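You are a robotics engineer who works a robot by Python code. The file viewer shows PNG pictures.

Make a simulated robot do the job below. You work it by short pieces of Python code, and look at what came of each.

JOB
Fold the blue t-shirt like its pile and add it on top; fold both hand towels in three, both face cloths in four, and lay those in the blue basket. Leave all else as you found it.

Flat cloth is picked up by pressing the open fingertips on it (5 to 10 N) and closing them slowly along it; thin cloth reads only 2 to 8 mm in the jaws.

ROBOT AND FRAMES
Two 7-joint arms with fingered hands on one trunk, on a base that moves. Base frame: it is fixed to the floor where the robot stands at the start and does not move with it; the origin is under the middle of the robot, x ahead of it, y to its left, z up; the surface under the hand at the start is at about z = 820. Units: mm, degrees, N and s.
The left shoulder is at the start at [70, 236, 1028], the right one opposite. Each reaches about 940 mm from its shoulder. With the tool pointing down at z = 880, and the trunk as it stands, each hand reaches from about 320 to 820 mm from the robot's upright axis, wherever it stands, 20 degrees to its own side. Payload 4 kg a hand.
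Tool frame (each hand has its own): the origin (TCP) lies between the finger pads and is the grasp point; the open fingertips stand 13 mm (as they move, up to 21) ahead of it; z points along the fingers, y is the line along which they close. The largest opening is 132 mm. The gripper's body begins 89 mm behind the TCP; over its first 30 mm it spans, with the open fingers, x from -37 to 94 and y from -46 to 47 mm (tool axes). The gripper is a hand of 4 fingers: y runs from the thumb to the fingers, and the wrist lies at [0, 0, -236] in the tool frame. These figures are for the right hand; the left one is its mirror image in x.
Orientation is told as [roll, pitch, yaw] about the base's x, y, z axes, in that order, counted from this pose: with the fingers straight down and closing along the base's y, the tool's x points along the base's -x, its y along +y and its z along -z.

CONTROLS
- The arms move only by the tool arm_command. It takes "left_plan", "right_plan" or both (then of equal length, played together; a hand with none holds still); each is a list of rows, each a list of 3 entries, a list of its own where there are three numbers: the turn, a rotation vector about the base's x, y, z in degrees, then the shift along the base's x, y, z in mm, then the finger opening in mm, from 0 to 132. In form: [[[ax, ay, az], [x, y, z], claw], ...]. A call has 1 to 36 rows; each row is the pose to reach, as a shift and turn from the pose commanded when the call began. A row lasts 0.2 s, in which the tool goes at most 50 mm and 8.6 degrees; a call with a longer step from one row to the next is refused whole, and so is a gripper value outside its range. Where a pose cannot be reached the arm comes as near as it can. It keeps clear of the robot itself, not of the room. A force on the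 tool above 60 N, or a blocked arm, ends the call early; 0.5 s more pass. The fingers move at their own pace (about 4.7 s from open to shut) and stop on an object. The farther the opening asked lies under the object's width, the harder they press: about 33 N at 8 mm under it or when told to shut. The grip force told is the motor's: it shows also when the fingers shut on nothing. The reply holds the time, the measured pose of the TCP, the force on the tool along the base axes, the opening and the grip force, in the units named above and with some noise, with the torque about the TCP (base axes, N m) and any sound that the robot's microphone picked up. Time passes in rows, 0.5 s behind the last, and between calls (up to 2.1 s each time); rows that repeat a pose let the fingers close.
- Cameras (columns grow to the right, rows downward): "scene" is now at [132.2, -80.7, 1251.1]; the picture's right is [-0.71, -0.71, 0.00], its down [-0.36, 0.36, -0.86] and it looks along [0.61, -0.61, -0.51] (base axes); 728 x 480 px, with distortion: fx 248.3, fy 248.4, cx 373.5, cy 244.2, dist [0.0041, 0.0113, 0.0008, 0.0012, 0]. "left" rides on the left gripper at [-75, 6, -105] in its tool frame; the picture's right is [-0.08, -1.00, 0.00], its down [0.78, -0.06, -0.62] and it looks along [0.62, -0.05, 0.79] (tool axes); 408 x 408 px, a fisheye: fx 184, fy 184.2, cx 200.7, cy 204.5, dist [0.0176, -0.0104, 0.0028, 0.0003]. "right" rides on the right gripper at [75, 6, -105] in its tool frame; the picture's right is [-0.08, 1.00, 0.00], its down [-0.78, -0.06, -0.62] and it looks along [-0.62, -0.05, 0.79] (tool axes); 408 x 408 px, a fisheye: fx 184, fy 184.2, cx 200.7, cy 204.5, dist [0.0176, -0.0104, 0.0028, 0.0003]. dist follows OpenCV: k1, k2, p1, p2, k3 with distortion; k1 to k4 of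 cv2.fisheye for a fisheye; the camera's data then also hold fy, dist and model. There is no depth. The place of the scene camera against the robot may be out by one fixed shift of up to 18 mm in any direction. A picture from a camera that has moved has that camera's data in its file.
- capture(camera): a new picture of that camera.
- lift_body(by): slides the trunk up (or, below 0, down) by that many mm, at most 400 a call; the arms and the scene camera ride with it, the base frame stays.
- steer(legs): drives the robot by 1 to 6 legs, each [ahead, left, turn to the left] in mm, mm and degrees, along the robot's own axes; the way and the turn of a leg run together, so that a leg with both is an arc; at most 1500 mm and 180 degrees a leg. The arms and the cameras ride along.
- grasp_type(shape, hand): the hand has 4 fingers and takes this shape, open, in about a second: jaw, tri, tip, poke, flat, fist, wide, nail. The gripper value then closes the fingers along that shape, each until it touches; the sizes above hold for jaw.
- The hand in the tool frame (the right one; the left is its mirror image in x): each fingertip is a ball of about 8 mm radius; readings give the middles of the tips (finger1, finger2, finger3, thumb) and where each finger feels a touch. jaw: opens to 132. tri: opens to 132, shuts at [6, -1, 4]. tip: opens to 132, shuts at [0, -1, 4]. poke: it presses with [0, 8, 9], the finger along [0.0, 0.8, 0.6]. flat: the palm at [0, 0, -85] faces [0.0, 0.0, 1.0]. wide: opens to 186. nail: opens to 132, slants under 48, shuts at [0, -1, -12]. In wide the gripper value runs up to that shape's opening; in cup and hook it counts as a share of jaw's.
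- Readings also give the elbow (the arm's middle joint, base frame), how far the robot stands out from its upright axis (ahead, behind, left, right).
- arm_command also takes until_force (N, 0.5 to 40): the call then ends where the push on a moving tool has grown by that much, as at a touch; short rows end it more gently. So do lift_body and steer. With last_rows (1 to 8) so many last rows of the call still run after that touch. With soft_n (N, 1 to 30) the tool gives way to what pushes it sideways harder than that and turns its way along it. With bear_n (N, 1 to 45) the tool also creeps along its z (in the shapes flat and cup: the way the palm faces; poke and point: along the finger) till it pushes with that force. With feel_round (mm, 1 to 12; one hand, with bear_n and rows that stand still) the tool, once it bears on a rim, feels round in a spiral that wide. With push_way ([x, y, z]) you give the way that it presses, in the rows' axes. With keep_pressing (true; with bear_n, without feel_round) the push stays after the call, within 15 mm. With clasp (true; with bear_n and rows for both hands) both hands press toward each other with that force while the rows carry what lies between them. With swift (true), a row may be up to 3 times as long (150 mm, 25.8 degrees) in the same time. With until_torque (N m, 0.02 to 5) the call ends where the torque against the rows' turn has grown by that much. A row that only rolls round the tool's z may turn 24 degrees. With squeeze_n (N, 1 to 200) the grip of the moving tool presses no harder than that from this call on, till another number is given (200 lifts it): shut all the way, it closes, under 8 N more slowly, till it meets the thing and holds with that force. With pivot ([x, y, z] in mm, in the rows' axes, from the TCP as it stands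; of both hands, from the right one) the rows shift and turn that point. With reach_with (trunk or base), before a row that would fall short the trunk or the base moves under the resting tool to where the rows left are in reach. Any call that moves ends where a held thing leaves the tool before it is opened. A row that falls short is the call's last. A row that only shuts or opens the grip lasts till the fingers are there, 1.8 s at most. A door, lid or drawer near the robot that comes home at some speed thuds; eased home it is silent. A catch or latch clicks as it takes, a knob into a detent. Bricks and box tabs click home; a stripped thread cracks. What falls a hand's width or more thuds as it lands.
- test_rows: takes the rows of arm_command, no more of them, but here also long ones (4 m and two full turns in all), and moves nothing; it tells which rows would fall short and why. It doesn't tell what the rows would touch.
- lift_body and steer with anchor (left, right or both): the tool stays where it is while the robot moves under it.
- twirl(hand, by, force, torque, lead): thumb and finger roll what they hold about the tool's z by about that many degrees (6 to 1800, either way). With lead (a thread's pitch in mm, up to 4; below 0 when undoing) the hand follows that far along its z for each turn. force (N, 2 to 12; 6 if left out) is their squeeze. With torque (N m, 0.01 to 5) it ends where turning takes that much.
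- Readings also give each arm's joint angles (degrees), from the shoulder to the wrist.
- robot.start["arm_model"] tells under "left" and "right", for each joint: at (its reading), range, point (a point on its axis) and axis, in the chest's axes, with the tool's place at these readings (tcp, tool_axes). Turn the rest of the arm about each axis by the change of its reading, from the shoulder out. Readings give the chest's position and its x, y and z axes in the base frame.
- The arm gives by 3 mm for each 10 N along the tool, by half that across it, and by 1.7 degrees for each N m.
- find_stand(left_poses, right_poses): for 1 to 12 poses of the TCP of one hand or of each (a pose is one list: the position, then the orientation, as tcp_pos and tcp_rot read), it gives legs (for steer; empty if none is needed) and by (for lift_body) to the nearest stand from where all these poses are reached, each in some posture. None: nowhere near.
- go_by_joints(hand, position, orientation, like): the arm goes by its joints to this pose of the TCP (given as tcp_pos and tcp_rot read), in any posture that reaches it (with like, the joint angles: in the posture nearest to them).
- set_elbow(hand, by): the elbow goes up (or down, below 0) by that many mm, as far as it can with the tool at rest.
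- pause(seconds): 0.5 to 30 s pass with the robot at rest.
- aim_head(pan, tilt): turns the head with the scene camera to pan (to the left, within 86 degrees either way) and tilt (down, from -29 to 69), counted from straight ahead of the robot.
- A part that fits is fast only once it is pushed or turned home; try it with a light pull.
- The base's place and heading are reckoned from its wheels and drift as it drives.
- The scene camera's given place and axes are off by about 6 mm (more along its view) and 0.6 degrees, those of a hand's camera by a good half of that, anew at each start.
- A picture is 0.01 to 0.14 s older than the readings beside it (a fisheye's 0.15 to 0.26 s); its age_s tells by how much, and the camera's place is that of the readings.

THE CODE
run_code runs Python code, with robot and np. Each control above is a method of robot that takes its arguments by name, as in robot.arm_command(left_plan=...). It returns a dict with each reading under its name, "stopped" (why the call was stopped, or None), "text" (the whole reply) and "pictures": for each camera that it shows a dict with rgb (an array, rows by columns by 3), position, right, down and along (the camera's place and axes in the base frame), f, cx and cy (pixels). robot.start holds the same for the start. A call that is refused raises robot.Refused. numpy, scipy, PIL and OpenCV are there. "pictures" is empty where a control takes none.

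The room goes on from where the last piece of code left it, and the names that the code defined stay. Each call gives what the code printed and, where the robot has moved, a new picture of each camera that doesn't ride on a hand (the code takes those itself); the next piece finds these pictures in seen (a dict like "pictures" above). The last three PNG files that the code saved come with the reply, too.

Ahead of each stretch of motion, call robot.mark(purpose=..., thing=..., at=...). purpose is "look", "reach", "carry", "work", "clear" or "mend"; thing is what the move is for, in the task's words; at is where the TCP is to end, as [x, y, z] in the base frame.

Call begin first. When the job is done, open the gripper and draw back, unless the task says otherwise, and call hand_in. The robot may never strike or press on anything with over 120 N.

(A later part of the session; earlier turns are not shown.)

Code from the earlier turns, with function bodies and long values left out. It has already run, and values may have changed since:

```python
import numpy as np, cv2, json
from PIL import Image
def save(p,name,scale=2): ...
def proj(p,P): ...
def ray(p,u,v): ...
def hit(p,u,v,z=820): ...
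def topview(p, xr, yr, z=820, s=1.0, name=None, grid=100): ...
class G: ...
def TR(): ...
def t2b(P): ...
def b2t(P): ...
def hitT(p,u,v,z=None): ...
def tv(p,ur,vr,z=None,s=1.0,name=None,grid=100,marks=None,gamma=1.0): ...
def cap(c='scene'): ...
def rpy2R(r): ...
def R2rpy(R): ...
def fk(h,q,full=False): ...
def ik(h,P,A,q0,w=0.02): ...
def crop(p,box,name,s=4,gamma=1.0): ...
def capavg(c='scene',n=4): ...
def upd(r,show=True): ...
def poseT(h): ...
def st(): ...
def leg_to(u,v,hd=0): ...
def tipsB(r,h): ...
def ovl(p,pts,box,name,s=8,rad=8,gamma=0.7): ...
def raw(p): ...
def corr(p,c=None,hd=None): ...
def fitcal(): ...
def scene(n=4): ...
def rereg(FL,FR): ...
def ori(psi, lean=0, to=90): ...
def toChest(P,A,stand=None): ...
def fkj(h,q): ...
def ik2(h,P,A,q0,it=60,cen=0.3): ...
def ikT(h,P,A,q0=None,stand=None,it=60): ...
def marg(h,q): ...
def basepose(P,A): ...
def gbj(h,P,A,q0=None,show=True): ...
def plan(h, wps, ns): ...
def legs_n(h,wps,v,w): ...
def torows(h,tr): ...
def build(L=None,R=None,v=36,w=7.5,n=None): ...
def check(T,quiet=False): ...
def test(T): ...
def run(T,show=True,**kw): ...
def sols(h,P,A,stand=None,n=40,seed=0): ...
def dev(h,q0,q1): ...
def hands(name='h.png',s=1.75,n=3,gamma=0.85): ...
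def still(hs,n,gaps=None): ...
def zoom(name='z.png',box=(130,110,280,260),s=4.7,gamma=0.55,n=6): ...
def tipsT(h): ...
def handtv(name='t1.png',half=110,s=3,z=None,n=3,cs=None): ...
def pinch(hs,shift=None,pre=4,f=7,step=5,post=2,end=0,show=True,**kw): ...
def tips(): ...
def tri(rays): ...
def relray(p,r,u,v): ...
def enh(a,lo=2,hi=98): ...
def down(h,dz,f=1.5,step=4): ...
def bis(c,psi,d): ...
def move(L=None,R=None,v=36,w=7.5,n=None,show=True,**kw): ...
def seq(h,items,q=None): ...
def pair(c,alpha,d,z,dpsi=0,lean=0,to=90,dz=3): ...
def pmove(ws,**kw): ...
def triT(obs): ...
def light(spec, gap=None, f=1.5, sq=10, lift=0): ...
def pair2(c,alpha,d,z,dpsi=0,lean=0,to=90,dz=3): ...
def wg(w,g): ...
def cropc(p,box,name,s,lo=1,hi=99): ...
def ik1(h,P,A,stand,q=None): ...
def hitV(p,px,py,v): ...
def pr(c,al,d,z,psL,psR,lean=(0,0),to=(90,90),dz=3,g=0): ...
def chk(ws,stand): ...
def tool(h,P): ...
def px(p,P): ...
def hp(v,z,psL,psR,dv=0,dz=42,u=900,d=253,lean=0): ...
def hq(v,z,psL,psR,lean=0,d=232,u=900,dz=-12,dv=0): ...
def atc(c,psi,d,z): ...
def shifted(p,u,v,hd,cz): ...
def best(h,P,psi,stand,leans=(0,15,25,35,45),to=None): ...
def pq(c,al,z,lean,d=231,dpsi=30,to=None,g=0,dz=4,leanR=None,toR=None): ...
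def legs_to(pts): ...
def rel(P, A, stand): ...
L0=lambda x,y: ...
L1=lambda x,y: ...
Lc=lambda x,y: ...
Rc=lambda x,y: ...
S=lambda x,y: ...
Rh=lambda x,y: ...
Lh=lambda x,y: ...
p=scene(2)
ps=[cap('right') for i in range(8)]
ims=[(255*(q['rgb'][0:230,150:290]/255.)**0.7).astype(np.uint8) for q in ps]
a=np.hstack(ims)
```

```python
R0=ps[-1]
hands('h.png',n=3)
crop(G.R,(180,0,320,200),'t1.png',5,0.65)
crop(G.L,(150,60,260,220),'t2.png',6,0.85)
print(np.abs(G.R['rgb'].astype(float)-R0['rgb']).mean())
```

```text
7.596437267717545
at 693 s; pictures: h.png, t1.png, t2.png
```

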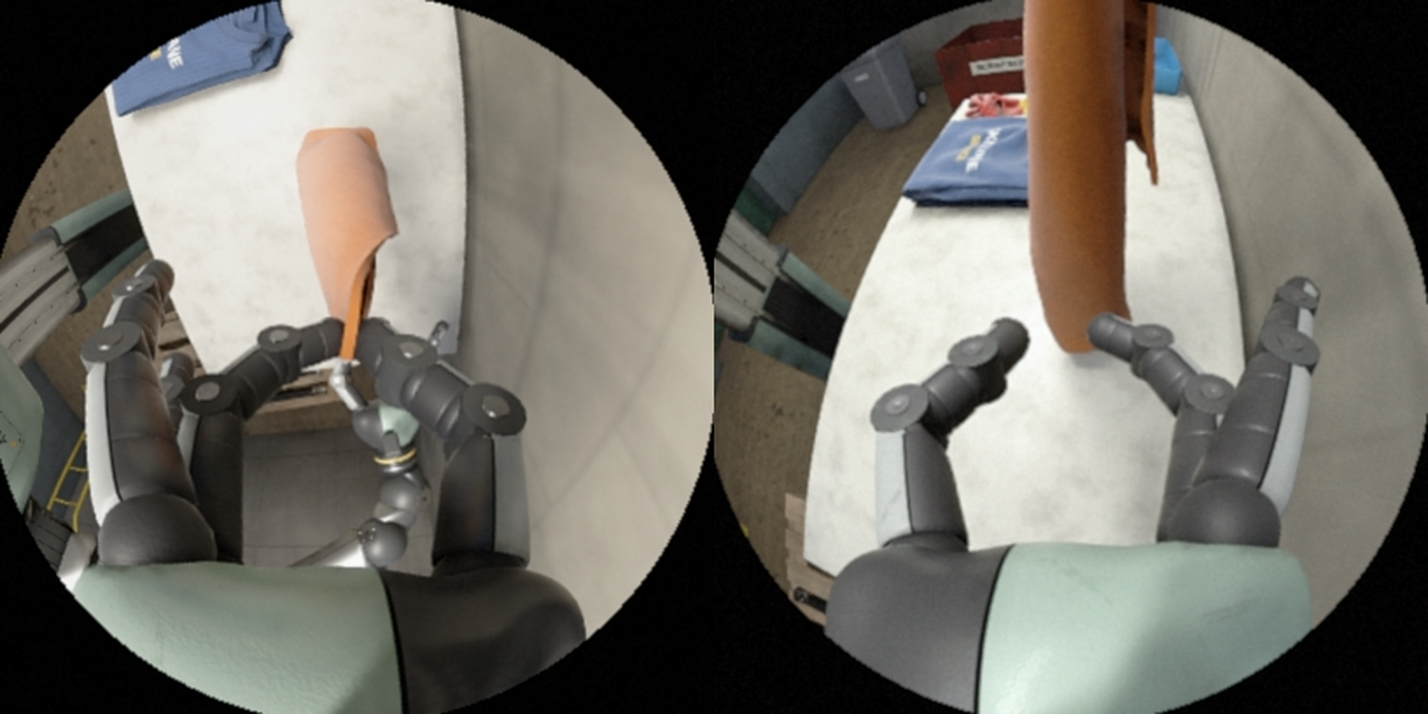

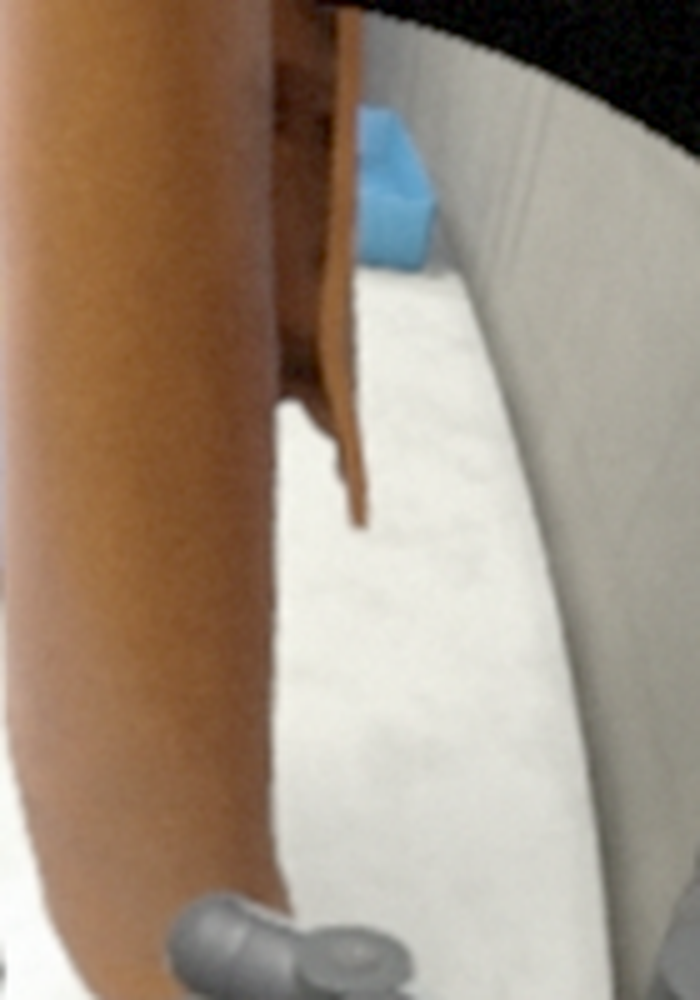

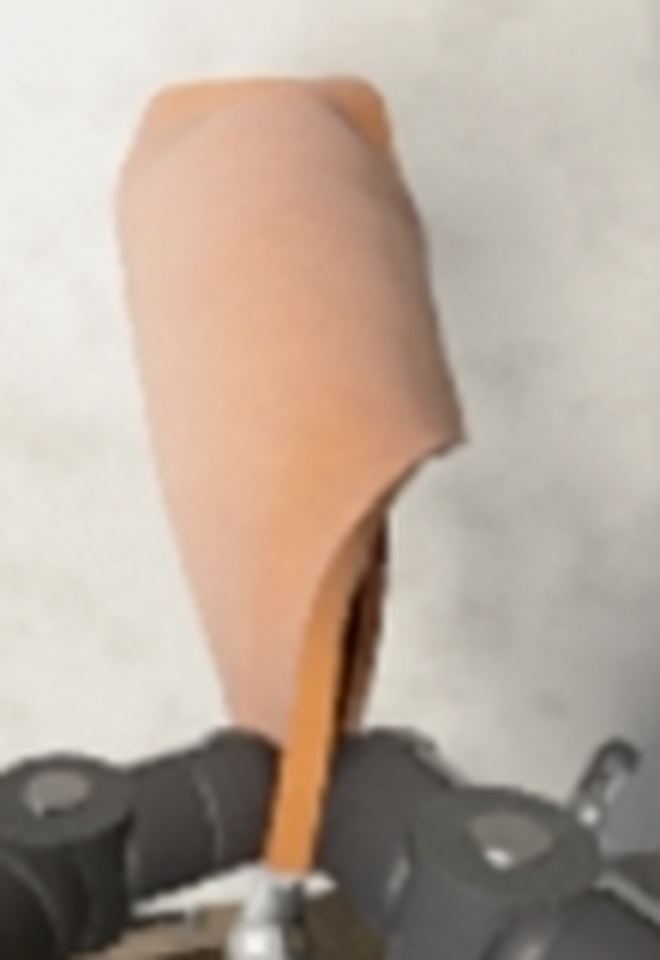

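```python
print(triT([(G.R,251.6,105.4),(G.L,227.5,133.3)]))
print('camR',b2t(G.R['position']).round(),'camL',b2t(G.L['position']).round())
for nm,px in (('Q',(251.6,105.4)),('edge hi',(249.5,10)),('edge mid',(248,60)),('inner',(235,80)),('notch',(238,80)),('tab',(247,88))):
    a=hitT(G.R,*px,1000.) ; c=b2t(G.R['position']); d=(a-c); 
    if d[0]>0: d=-d
    print(nm,[(c+d*(uu-c[0])/d[0]).round().tolist() for uu in (830,800,770,740)])
for zz in (1120,1143,1160,1200): print(zz,hitT(G.L,227.5,133.3,zz).round())
```

```text
(array([ 806.,  524., 1143.]), [7.6, 7.6])
camR [ 980.  496. 1286.] camL [ 687.  473. 1504.]
Q [[830.0, 514.0, 1162.0], [800.0, 518.0, 1137.0], [770.0, 521.0, 1112.0], [740.0, 525.0, 1087.0]]
edge hi [[830.0, 502.0, 1257.0], [800.0, 504.0, 1251.0], [770.0, 505.0, 1245.0], [740.0, 506.0, 1239.0]]
edge mid [[830.0, 505.0, 1213.0], [800.0, 506.0, 1198.0], [770.0, 508.0, 1183.0], [740.0, 510.0, 1169.0]]
inner [[830.0, 495.0, 1190.0], [800.0, 495.0, 1171.0], [770.0, 495.0, 1152.0], [740.0, 495.0, 1133.0]]
notch [[830.0, 498.0, 1191.0], [800.0, 498.0, 1171.0], [770.0, 499.0, 1152.0], [740.0, 499.0, 1133.0]]
tab [[830.0, 507.0, 1183.0], [800.0, 509.0, 1162.0], [770.0, 511.0, 1141.0], [740.0, 513.0, 1121.0]]
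1120 [ 813.  536. 1120.]
1143 [ 806.  532. 1143.]
1160 [ 800.  529. 1160.]
1200 [ 787.  523. 1200.]
at 693 s; pictures: none, as the robot has not moved
```

```python
robot.mark(purpose='reach',thing='second corner of the orange hand towel',at=t2b([783,514,1163]).tolist())
A=ori(105,57,195)
move(R=[((880,512,1178),A,24),((838,515,1178),A,24)],v=25)
G.R=capavg('right',3); G.L=capavg('left',2)
crop(G.R,(120,20,320,260),'t1.png',4,0.65)
crop(G.L,(150,60,290,220),'t2.png',5,0.85)
```

```text
t 695.2 base uv [ 805. -120.] hd 0.4 chest z 1452.1
  left [ 763.8  470.6 1401.9] y [-0.17 -0.98 -0.04] z [ 0.03  0.04 -1.  ] gap 7.3 gf 11.6 F [ 0.  -0.1 -0.7] q [142, 0, -134, 76, -58, 59, -26]
  right [ 837.7  514.7 1177.4] y [-0.26  0.97  0.  ] z [-0.81 -0.22 -0.54] gap 23.5 gf 0.1 F [ 0.3 -0.5 -0.2] q [91, 29, -110, 64, -36, 59, 135]
at 696 s; pictures: scene, t1.png, t2.png
```

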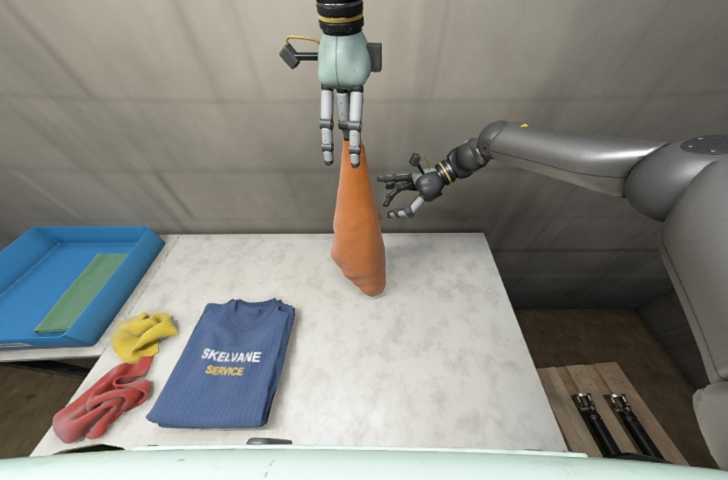

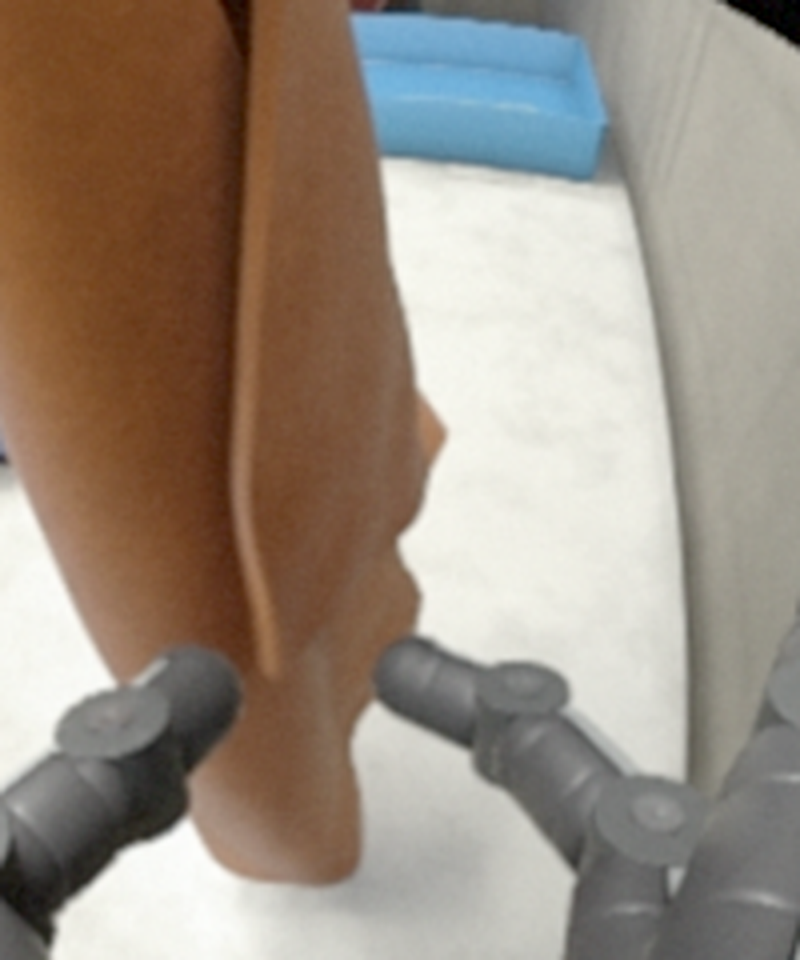

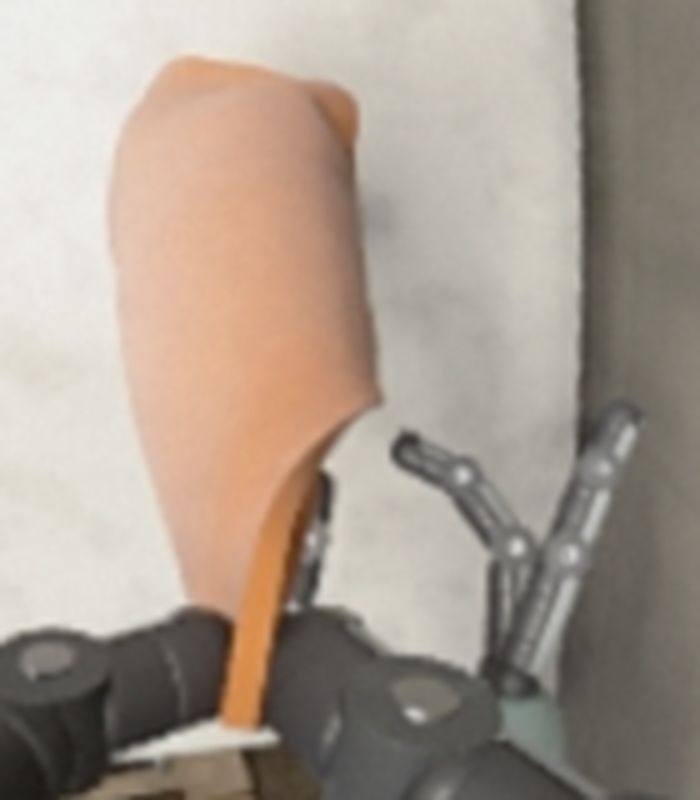

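```python
print(triT([(G.R,188,189.3),(G.L,226,140.4)]))
R1,L1=G.R,G.L
G.R=capavg('right',2); G.L=capavg('left',2)
crop(G.R,(120,20,320,260),'t1.png',4,0.65)
crop(G.L,(150,60,290,220),'t2.png',5,0.85)
```

```text
(array([ 821.,  513., 1161.]), [14.1, 14.1])
at 698 s; pictures: t1.png, t2.png
```

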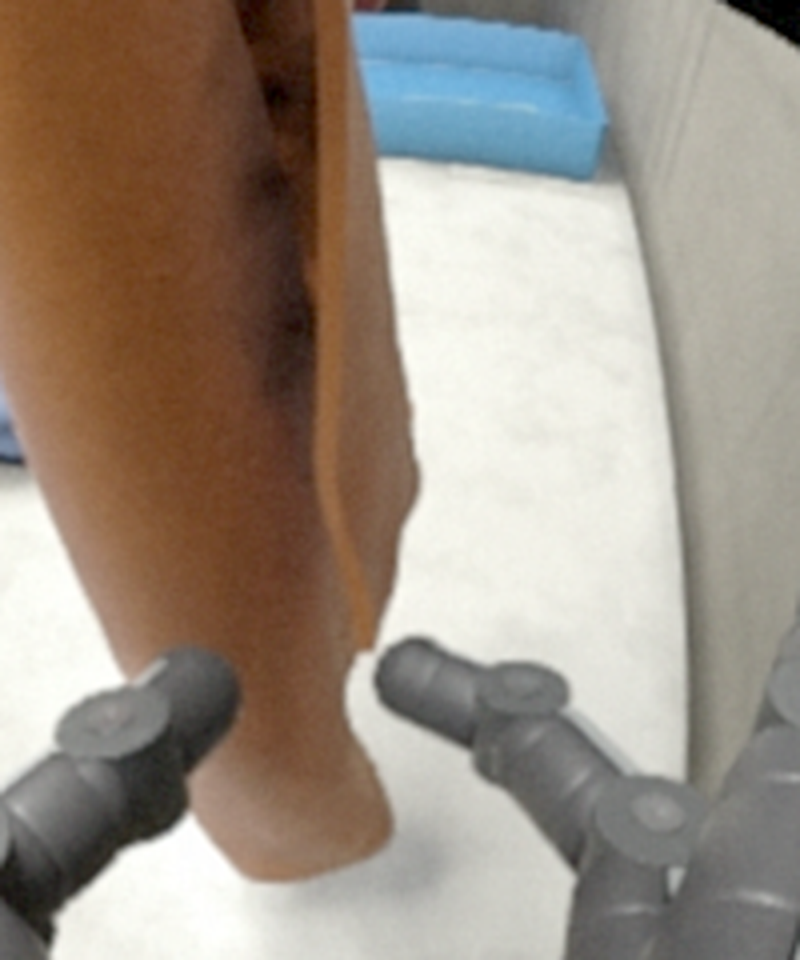

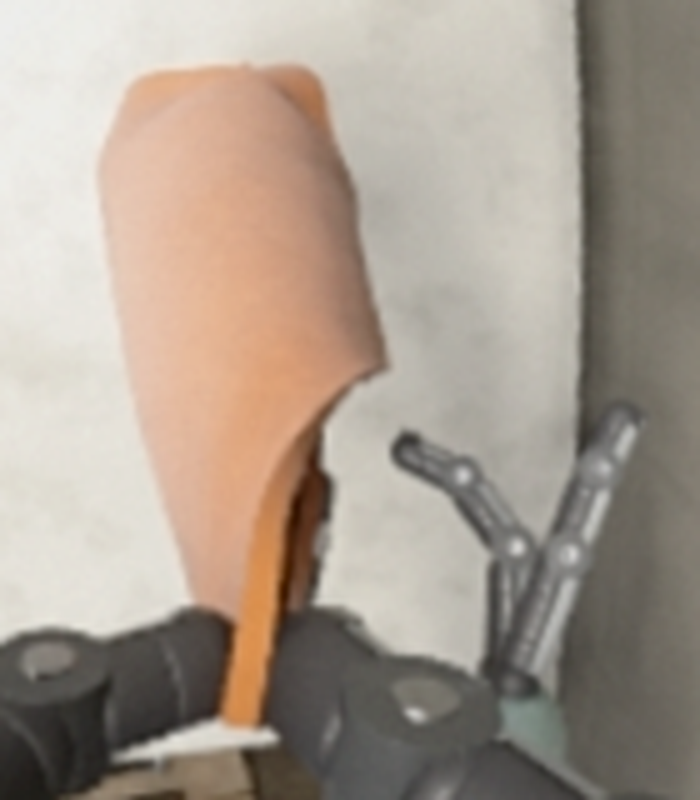

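```python
p=scene(2); G.R=capavg('right',2); G.L=capavg('left',1)
crop(p,(310,200,430,310),'s.png',7,0.85)
crop(G.R,(120,20,320,260),'t1.png',4,0.65)
print(triT([(p,373,296),(G.R,195,240)]))
```

```text
(array([813., 466., 753.]), [7.1, 7.1])
at 698 s; pictures: s.png, t1.png
```

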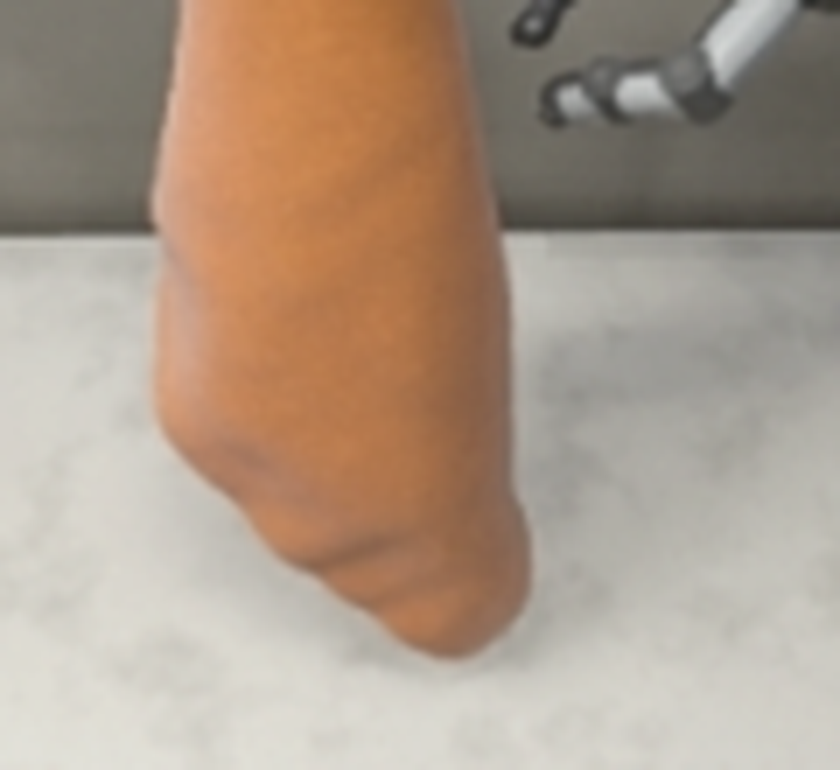

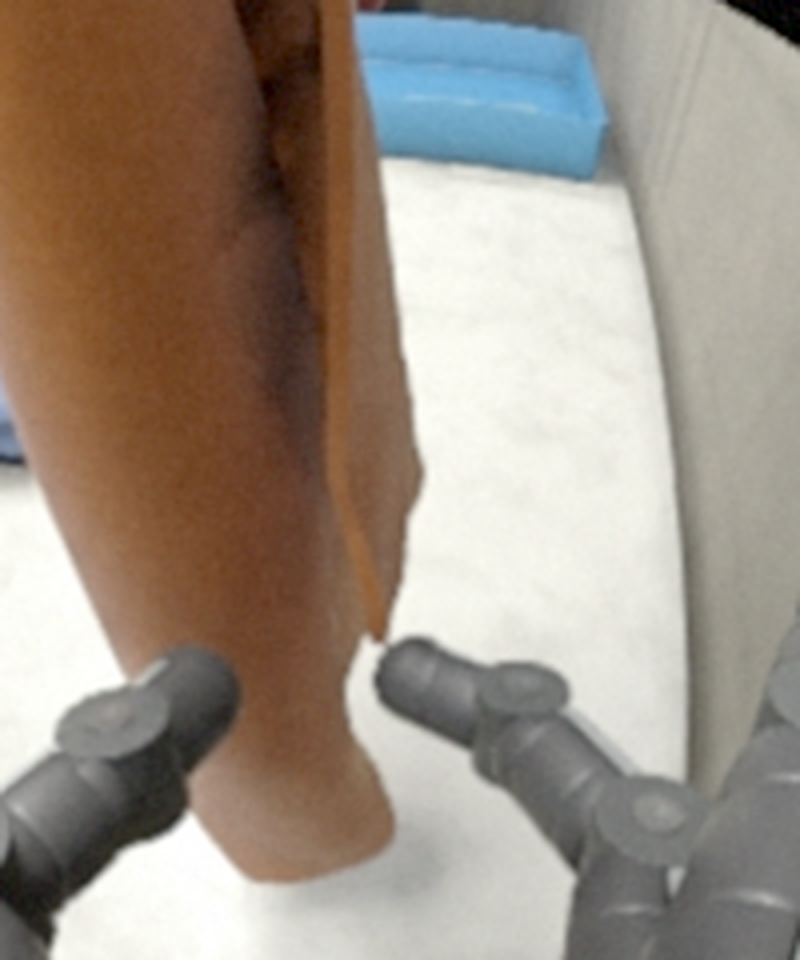

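```python
robot.mark(purpose='mend',thing='still the swinging orange hand towel',at=t2b([764,471,1352]).tolist())
PL,AL=poseT('left'); A=ori(105,57,195)
move(L=[((764,471,1352),ori(-100,0),0)],R=[((845,517,1132),A,24)],n=6,squeeze_n=12)
G.R=capavg('right',1); R1=G.R
G.R=capavg('right',1)
crop(R1,(120,20,320,260),'t1.png',4,0.65)
```

```text
t 700.4 base uv [ 805. -120.] hd 0.4 chest z 1452.1
  left [ 764.9  470.9 1351.9] y [-0.18 -0.98 -0.  ] z [ 0.  0. -1.] gap 7.3 gf 11.7 F [ 0.4 -0.1 -0.6] q [138, 0, -134, 78, -57, 55, -25]
  right [ 845.7  516.9 1132. ] y [-0.26  0.97 -0.  ] z [-0.81 -0.22 -0.54] gap 23.5 gf 0.2 F [ 0.3 -0.4 -0.1] q [87, 27, -111, 59, -34, 60, 132]
at 701 s; pictures: scene, t1.png
```

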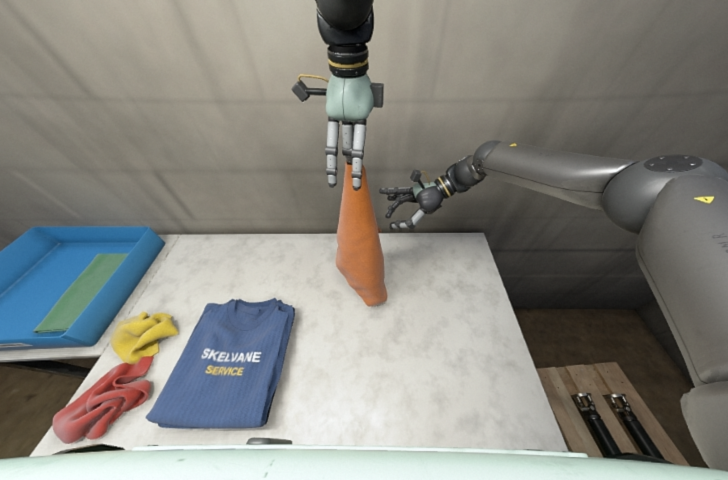

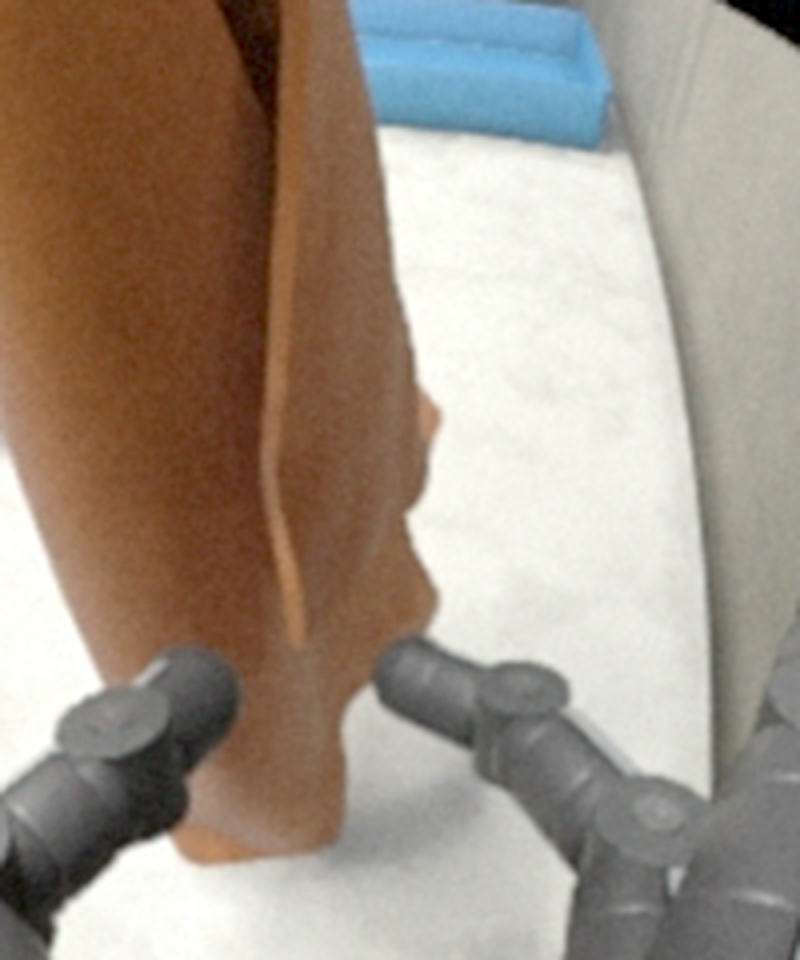

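```python
G.R=capavg('right',3); G.L=capavg('left',2)
crop(G.R,(120,20,320,260),'t1.png',4,0.65)
crop(G.L,(150,60,290,220),'t2.png',5,0.85)
```

```text
at 702 s; pictures: t1.png, t2.png
```

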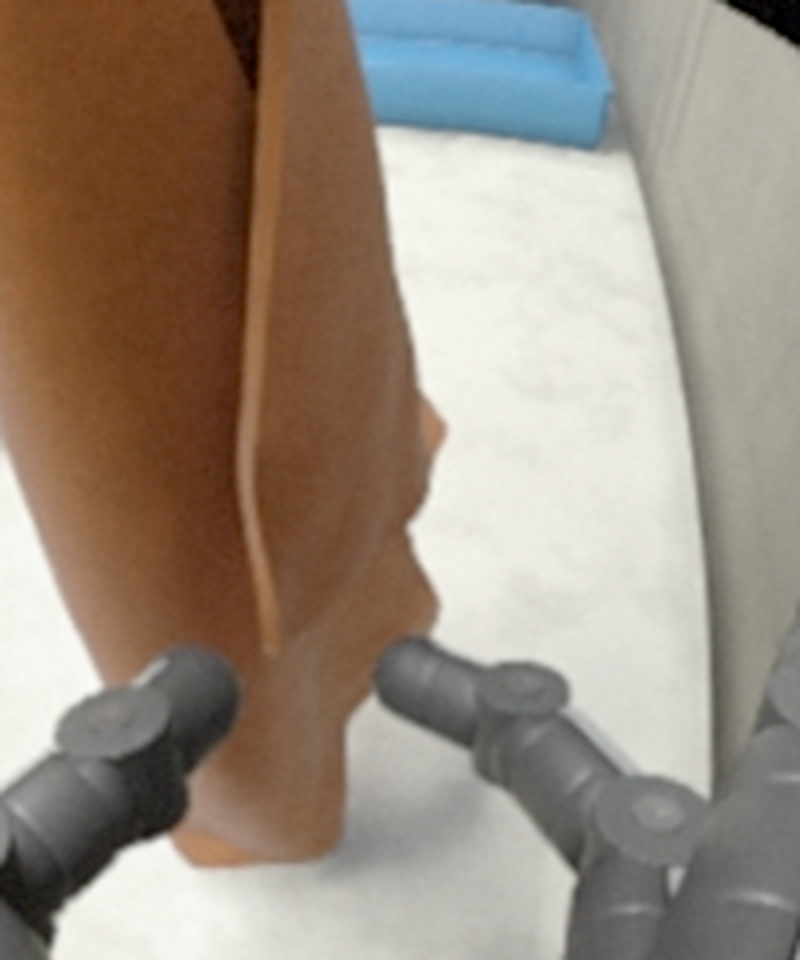

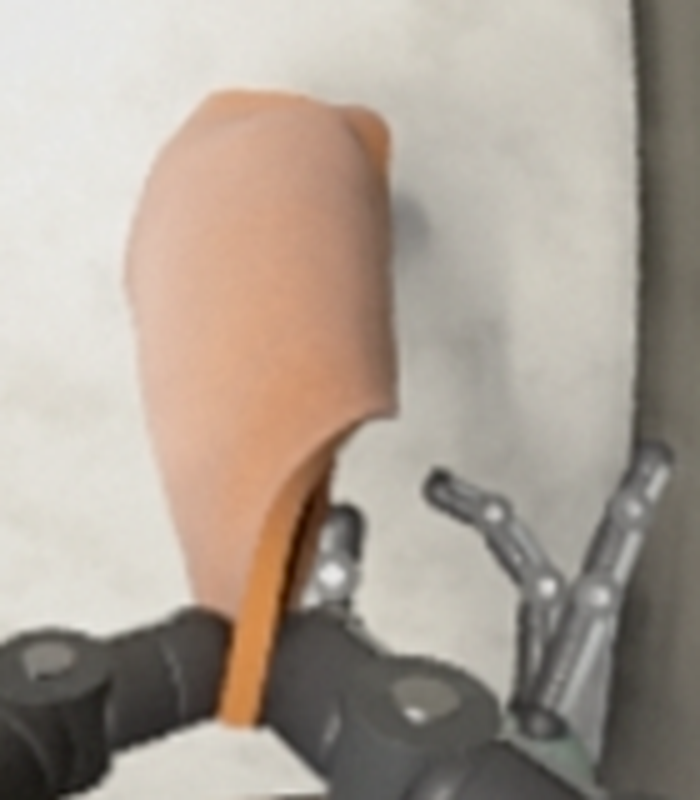

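```python
T=np.array(tipsT('right')); print(T.round())
a,b=proj(G.L,t2b(T)); print('L px',((a-150)*5).round(),((b-60)*5).round())
a,b=proj(G.R,t2b(T)); print('R px',((a-120)*4).round(),((b-20)*4).round())
print(triT([(G.R,188,183.5),(G.L,229.4,143)]))
c=b2t(G.R['position'])
for nm,px in (('Q',(188,183.5)),('edge mid',(181.5,140)),('edge hi',(186,50)),('bulge',(222,150)),('low',(208,168))):
    a=hitT(G.R,*px,1000.) ; d=(a-c)
    print(nm,[(c+d*(uu-c[0])/d[0]).round().tolist() for uu in (830,815,800,785,770)])
for zz in (1080,1095,1110,1130): print(zz,hitT(G.L,229.4,143,zz).round())
G.R2=capavg('right',2); crop(G.R2,(120,20,320,260),'t1.png',4,0.65)
```

```text
[[ 815.  610. 1156.]
 [ 836.  535. 1129.]
 [ 841.  623. 1119.]
 [ 848.  496. 1130.]]
L px [649. 438. 639. 338.] [450. 482. 475. 518.]
R px [868. 433. 828. 208.] [597. 683. 806. 701.]
(array([ 821.,  511., 1107.]), [13.1, 13.1])
Q [[830.0, 501.0, 1115.0], [815.0, 493.0, 1081.0], [800.0, 485.0, 1047.0], [785.0, 476.0, 1013.0], [770.0, 468.0, 979.0]]
edge mid [[830.0, 505.0, 1173.0], [815.0, 498.0, 1153.0], [800.0, 490.0, 1134.0], [785.0, 483.0, 1114.0], [770.0, 476.0, 1094.0]]
edge hi [[830.0, 514.0, 1226.0], [815.0, 509.0, 1219.0], [800.0, 504.0, 1212.0], [785.0, 499.0, 1206.0], [770.0, 494.0, 1199.0]]
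bulge [[830.0, 528.0, 1169.0], [815.0, 526.0, 1148.0], [800.0, 524.0, 1127.0], [785.0, 522.0, 1107.0], [770.0, 521.0, 1086.0]]
low [[830.0, 519.0, 1146.0], [815.0, 515.0, 1120.0], [800.0, 511.0, 1093.0], [785.0, 507.0, 1067.0], [770.0, 504.0, 1041.0]]
1080 [ 825.  526. 1080.]
1095 [ 819.  524. 1095.]
1110 [ 814.  522. 1110.]
1130 [ 807.  520. 1130.]
at 702 s; pictures: t1.png
```

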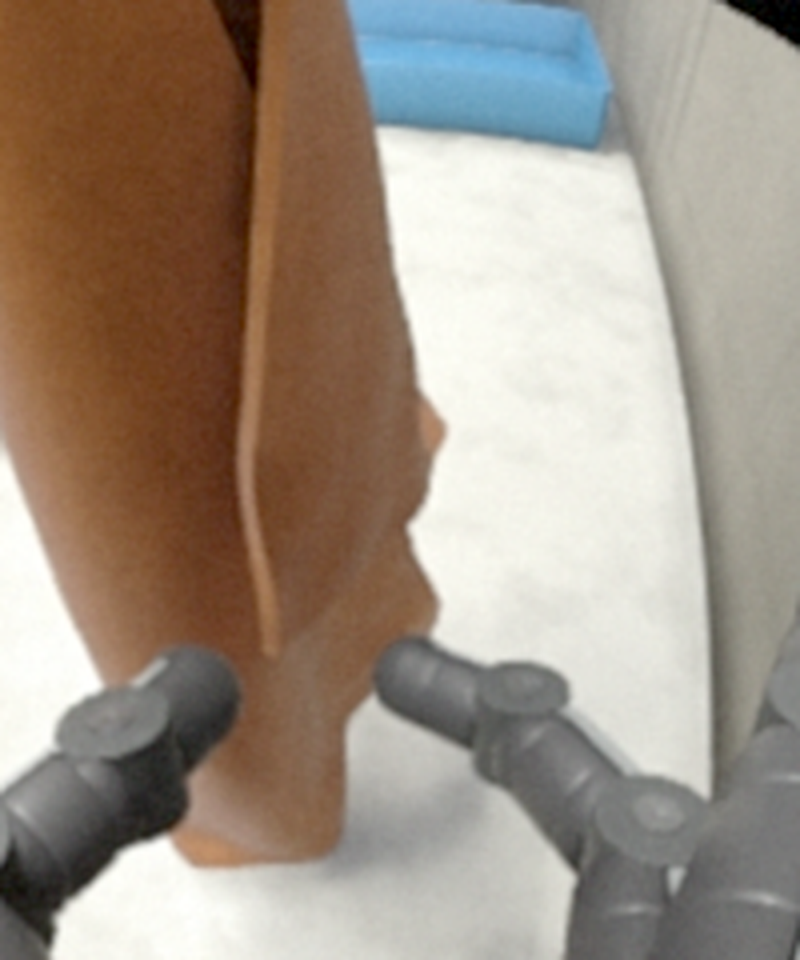

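```python
G.L=capavg('left',6); G.R=capavg('right',6)
def epi(pa,pts,pb,box,s,name,gamma=0.85,ts=range(100,260,20)):
    a=(255*(pb['rgb']/255.)**gamma).astype(np.uint8)
    im=np.array(Image.fromarray(a).crop(box).resize((int((box[2]-box[0])*s),int((box[3]-box[1])*s)),Image.LANCZOS))
    cols=[(255,0,0),(0,160,0),(0,0,255),(255,0,255),(0,200,200)]
    for k,px in enumerate(pts):
        d=ray(pa,*px); d=d/np.linalg.norm(d)
        for t in ts:
            P=np.array(pa['position'])+d*t; x,y=proj(pb,P[None]); X,Y=int((x[0]+.5-box[0])*s),int((y[0]+.5-box[1])*s)
            cv2.circle(im,(X,Y),3,cols[k%5],-1); cv2.putText(im,str(int(b2t(P)[2])),(X+4,Y),0,0.4,cols[k%5],1)
    Image.fromarray(im).save(name)
epi(G.R,[(188+4,183.5),(181.5+4,140),(222+4,150)],G.L,(180,100,260,190),11,'t2.png')
cropc(G.R,(150,60,260,220),'t1.png',6,2,70)
```

```text
at 702 s; pictures: t2.png, t1.png
```

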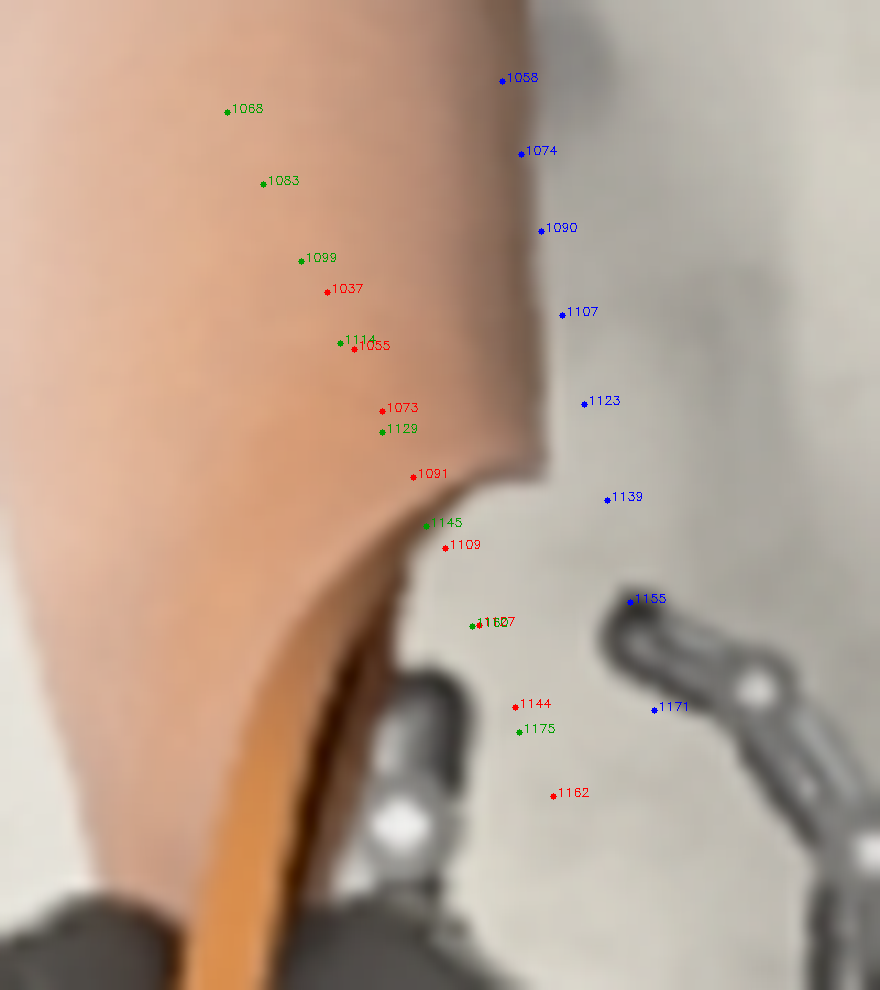

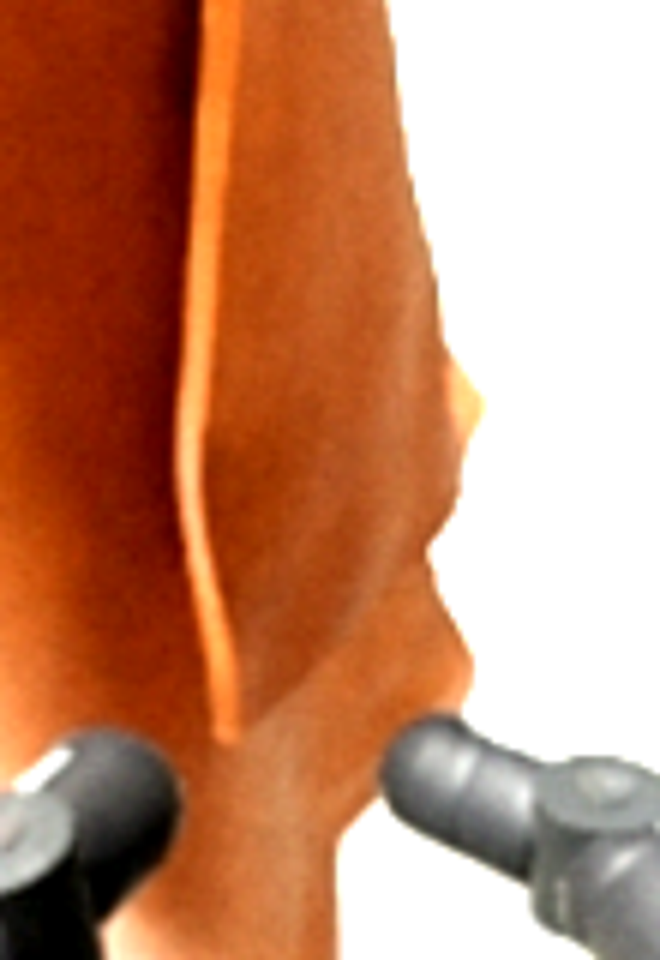

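```python
print(G.L['age_s'],G.R['age_s'])
upd(robot.pause(seconds=0.8),False)
G.L=capavg('left',1); G.R=capavg('right',1)
epi(G.L,[(229.4,143),(217.5,149.5)],G.R,(150,60,260,220),6,'t1.png',gamma=0.6,ts=range(260,440,20))
crop(G.L,(180,100,260,190),'t2.png',8,0.85)
```

```text
0.258 0.235
at 703 s; pictures: scene, t1.png, t2.png
```

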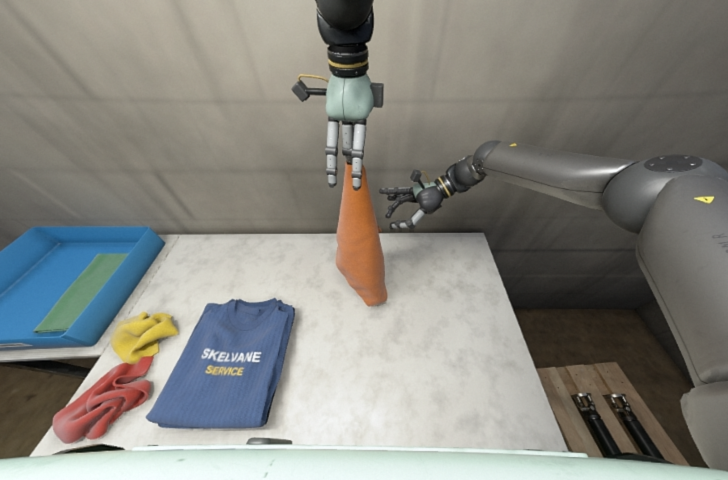

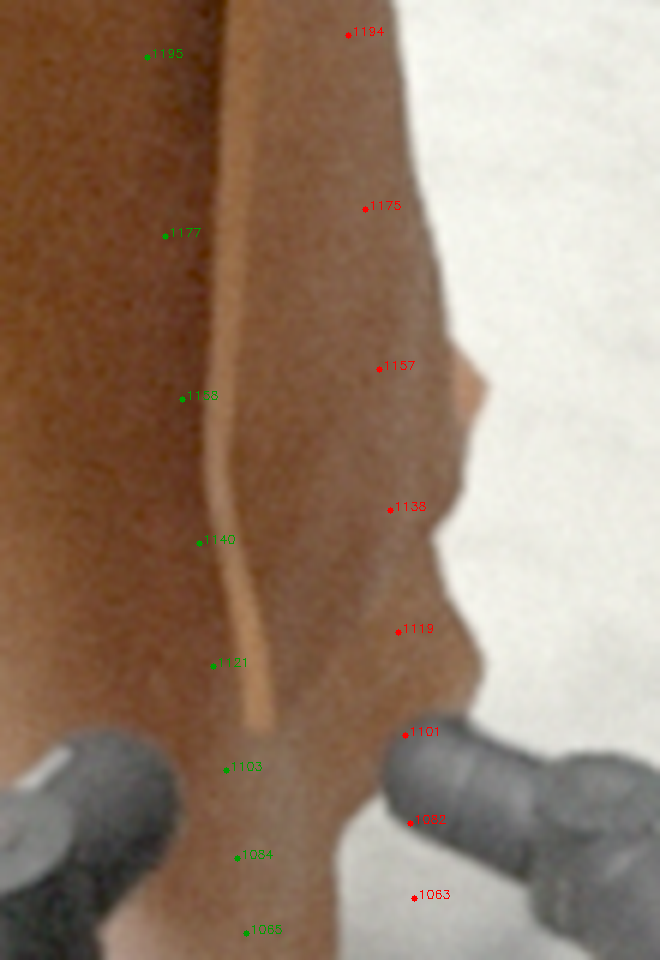

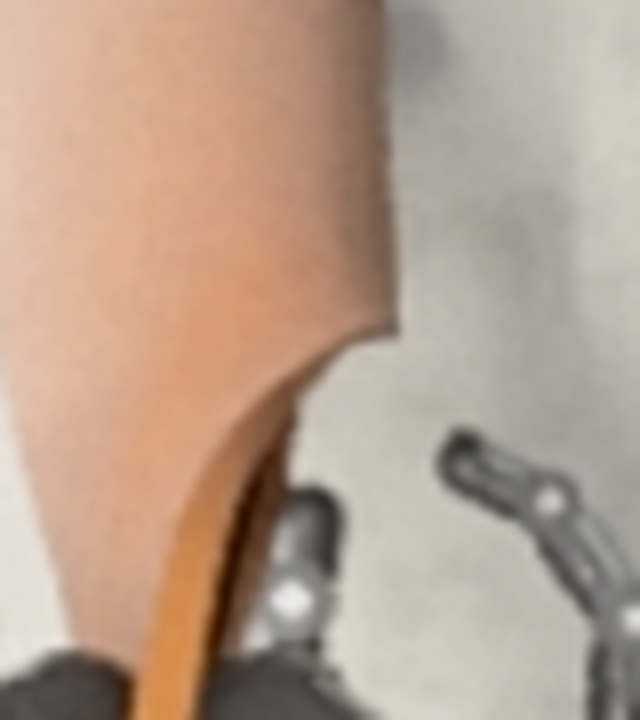

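```python
robot.mark(purpose='reach',thing='second corner of the orange hand towel',at=t2b([805,514,1124]).tolist())
move(R=[((838,508,1129),ori(88,57,178),24),((822,508,1126),ori(82,57,172),24),((805,514,1124),ori(80,57,170),24)],n=8)
G.R=capavg('right',3); G.L=capavg('left',2)
crop(G.R,(130,90,290,260),'t1.png',5,0.6)
crop(G.L,(170,90,280,200),'t2.png',7,0.85)
```

```text
t 707.7 base uv [ 805. -120.] hd 0.4 chest z 1451.7
  left [ 764.9  470.7 1352.1] y [-0.18 -0.98 -0.  ] z [ 0.  0. -1.] gap 7.3 gf 12.4 F [ 0.2  0.1 -0.6] q [138, 0, -134, 78, -57, 55, -25]
  right [ 804.1  513.8 1124.3] y [0.17 0.99 0.01] z [-0.82  0.14 -0.55] gap 24.2 gf 0.1 F [ 0.7 -0.7 -0.2] q [78, 39, -98, 86, -25, 22, 153]
at 708 s; pictures: scene, t1.png, t2.png
```

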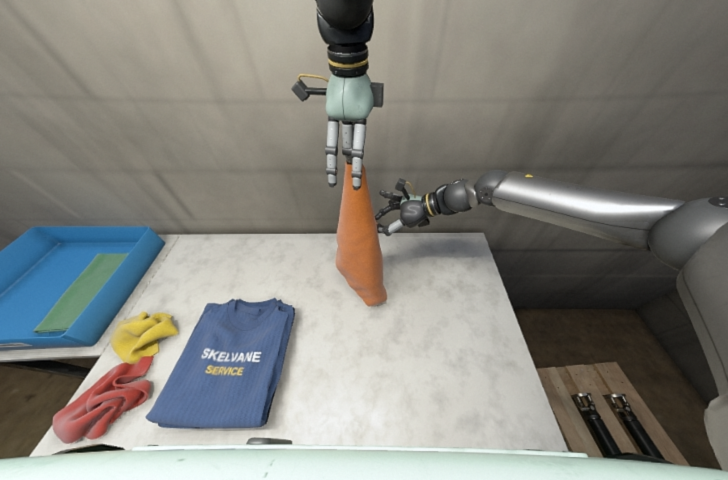

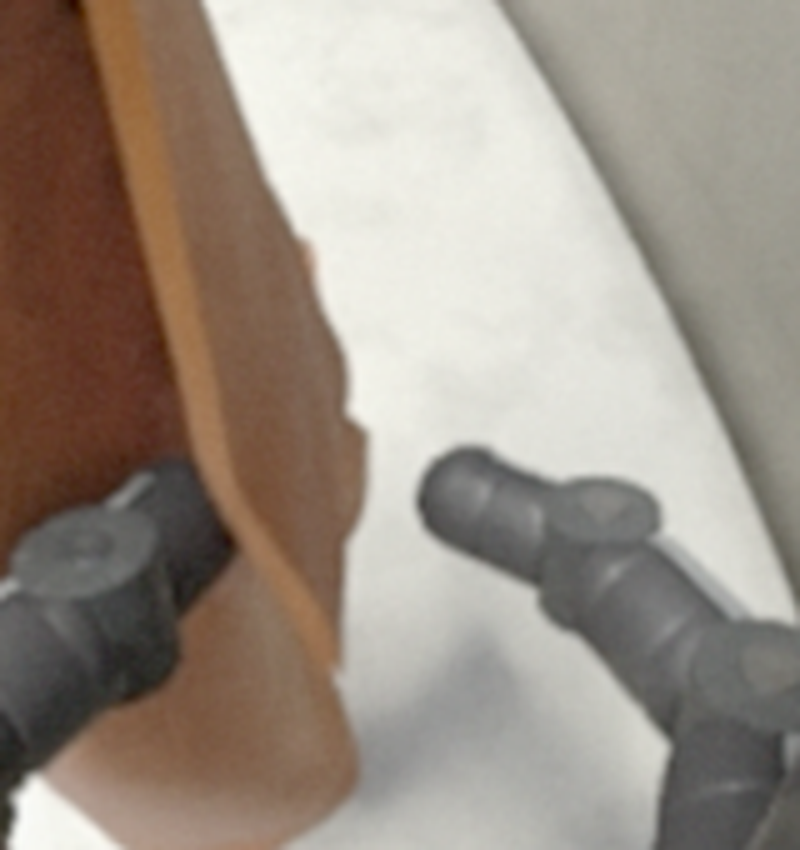

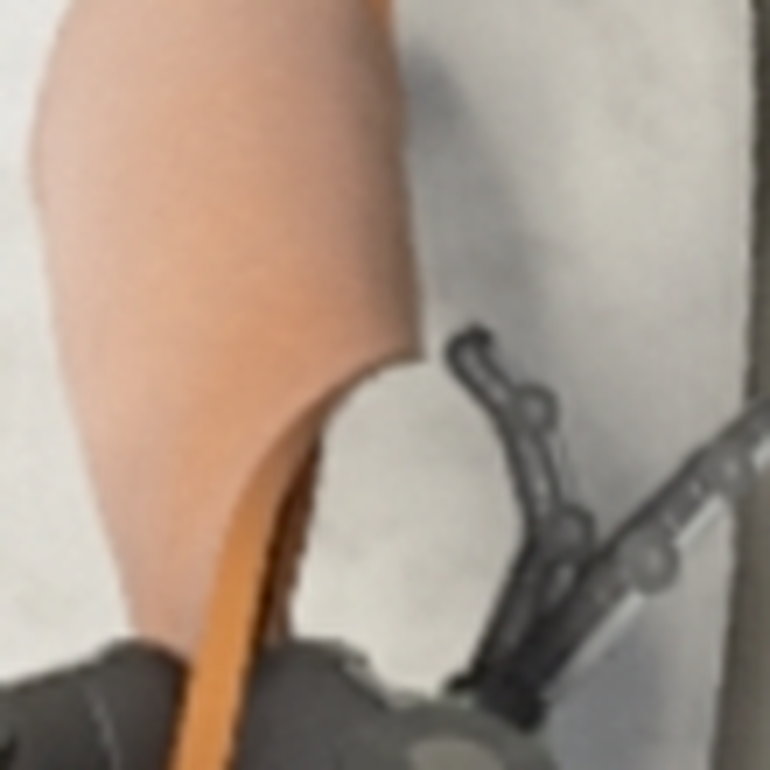

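```python
G.R=capavg('right',3); G.L=capavg('left',3)
print(triT([(G.R,197+4,224.4),(G.L,170+425/7,90+358/7)]))
epi(G.R,[(197+4,224.4),(176+4,192),(168+4,160)],G.L,(190,110,270,190),11,'t2.png',ts=range(80,200,15))
crop(G.R,(130,90,290,260),'t1.png',5,0.6)
c=b2t(G.R['position'])
for nm,px in (('Q',(201,224.4)),('edge',(180,192)),('edge2',(172,160))):
    print(nm,[hitT(G.R,*px,zz).round().tolist() for zz in (1095,1110,1125,1140,1155,1170)])
print(np.array(tipsT('right')).round())
```

```text
(array([ 816.,  518., 1099.]), [8.6, 8.6])
Q [[817.0, 510.0, 1095.0], [821.0, 510.0, 1110.0], [824.0, 510.0, 1125.0], [828.0, 511.0, 1140.0], [831.0, 511.0, 1155.0], [834.0, 511.0, 1170.0]]
edge [[785.0, 498.0, 1095.0], [791.0, 499.0, 1110.0], [798.0, 501.0, 1125.0], [805.0, 502.0, 1140.0], [811.0, 503.0, 1155.0], [818.0, 505.0, 1170.0]]
edge2 [[749.0, 496.0, 1095.0], [759.0, 497.0, 1110.0], [770.0, 499.0, 1125.0], [780.0, 500.0, 1140.0], [790.0, 502.0, 1155.0], [800.0, 504.0, 1170.0]]
[[ 814.  611. 1149.]
 [ 803.  534. 1121.]
 [ 844.  612. 1112.]
 [ 797.  493. 1122.]]
at 708 s; pictures: t2.png, t1.png
```

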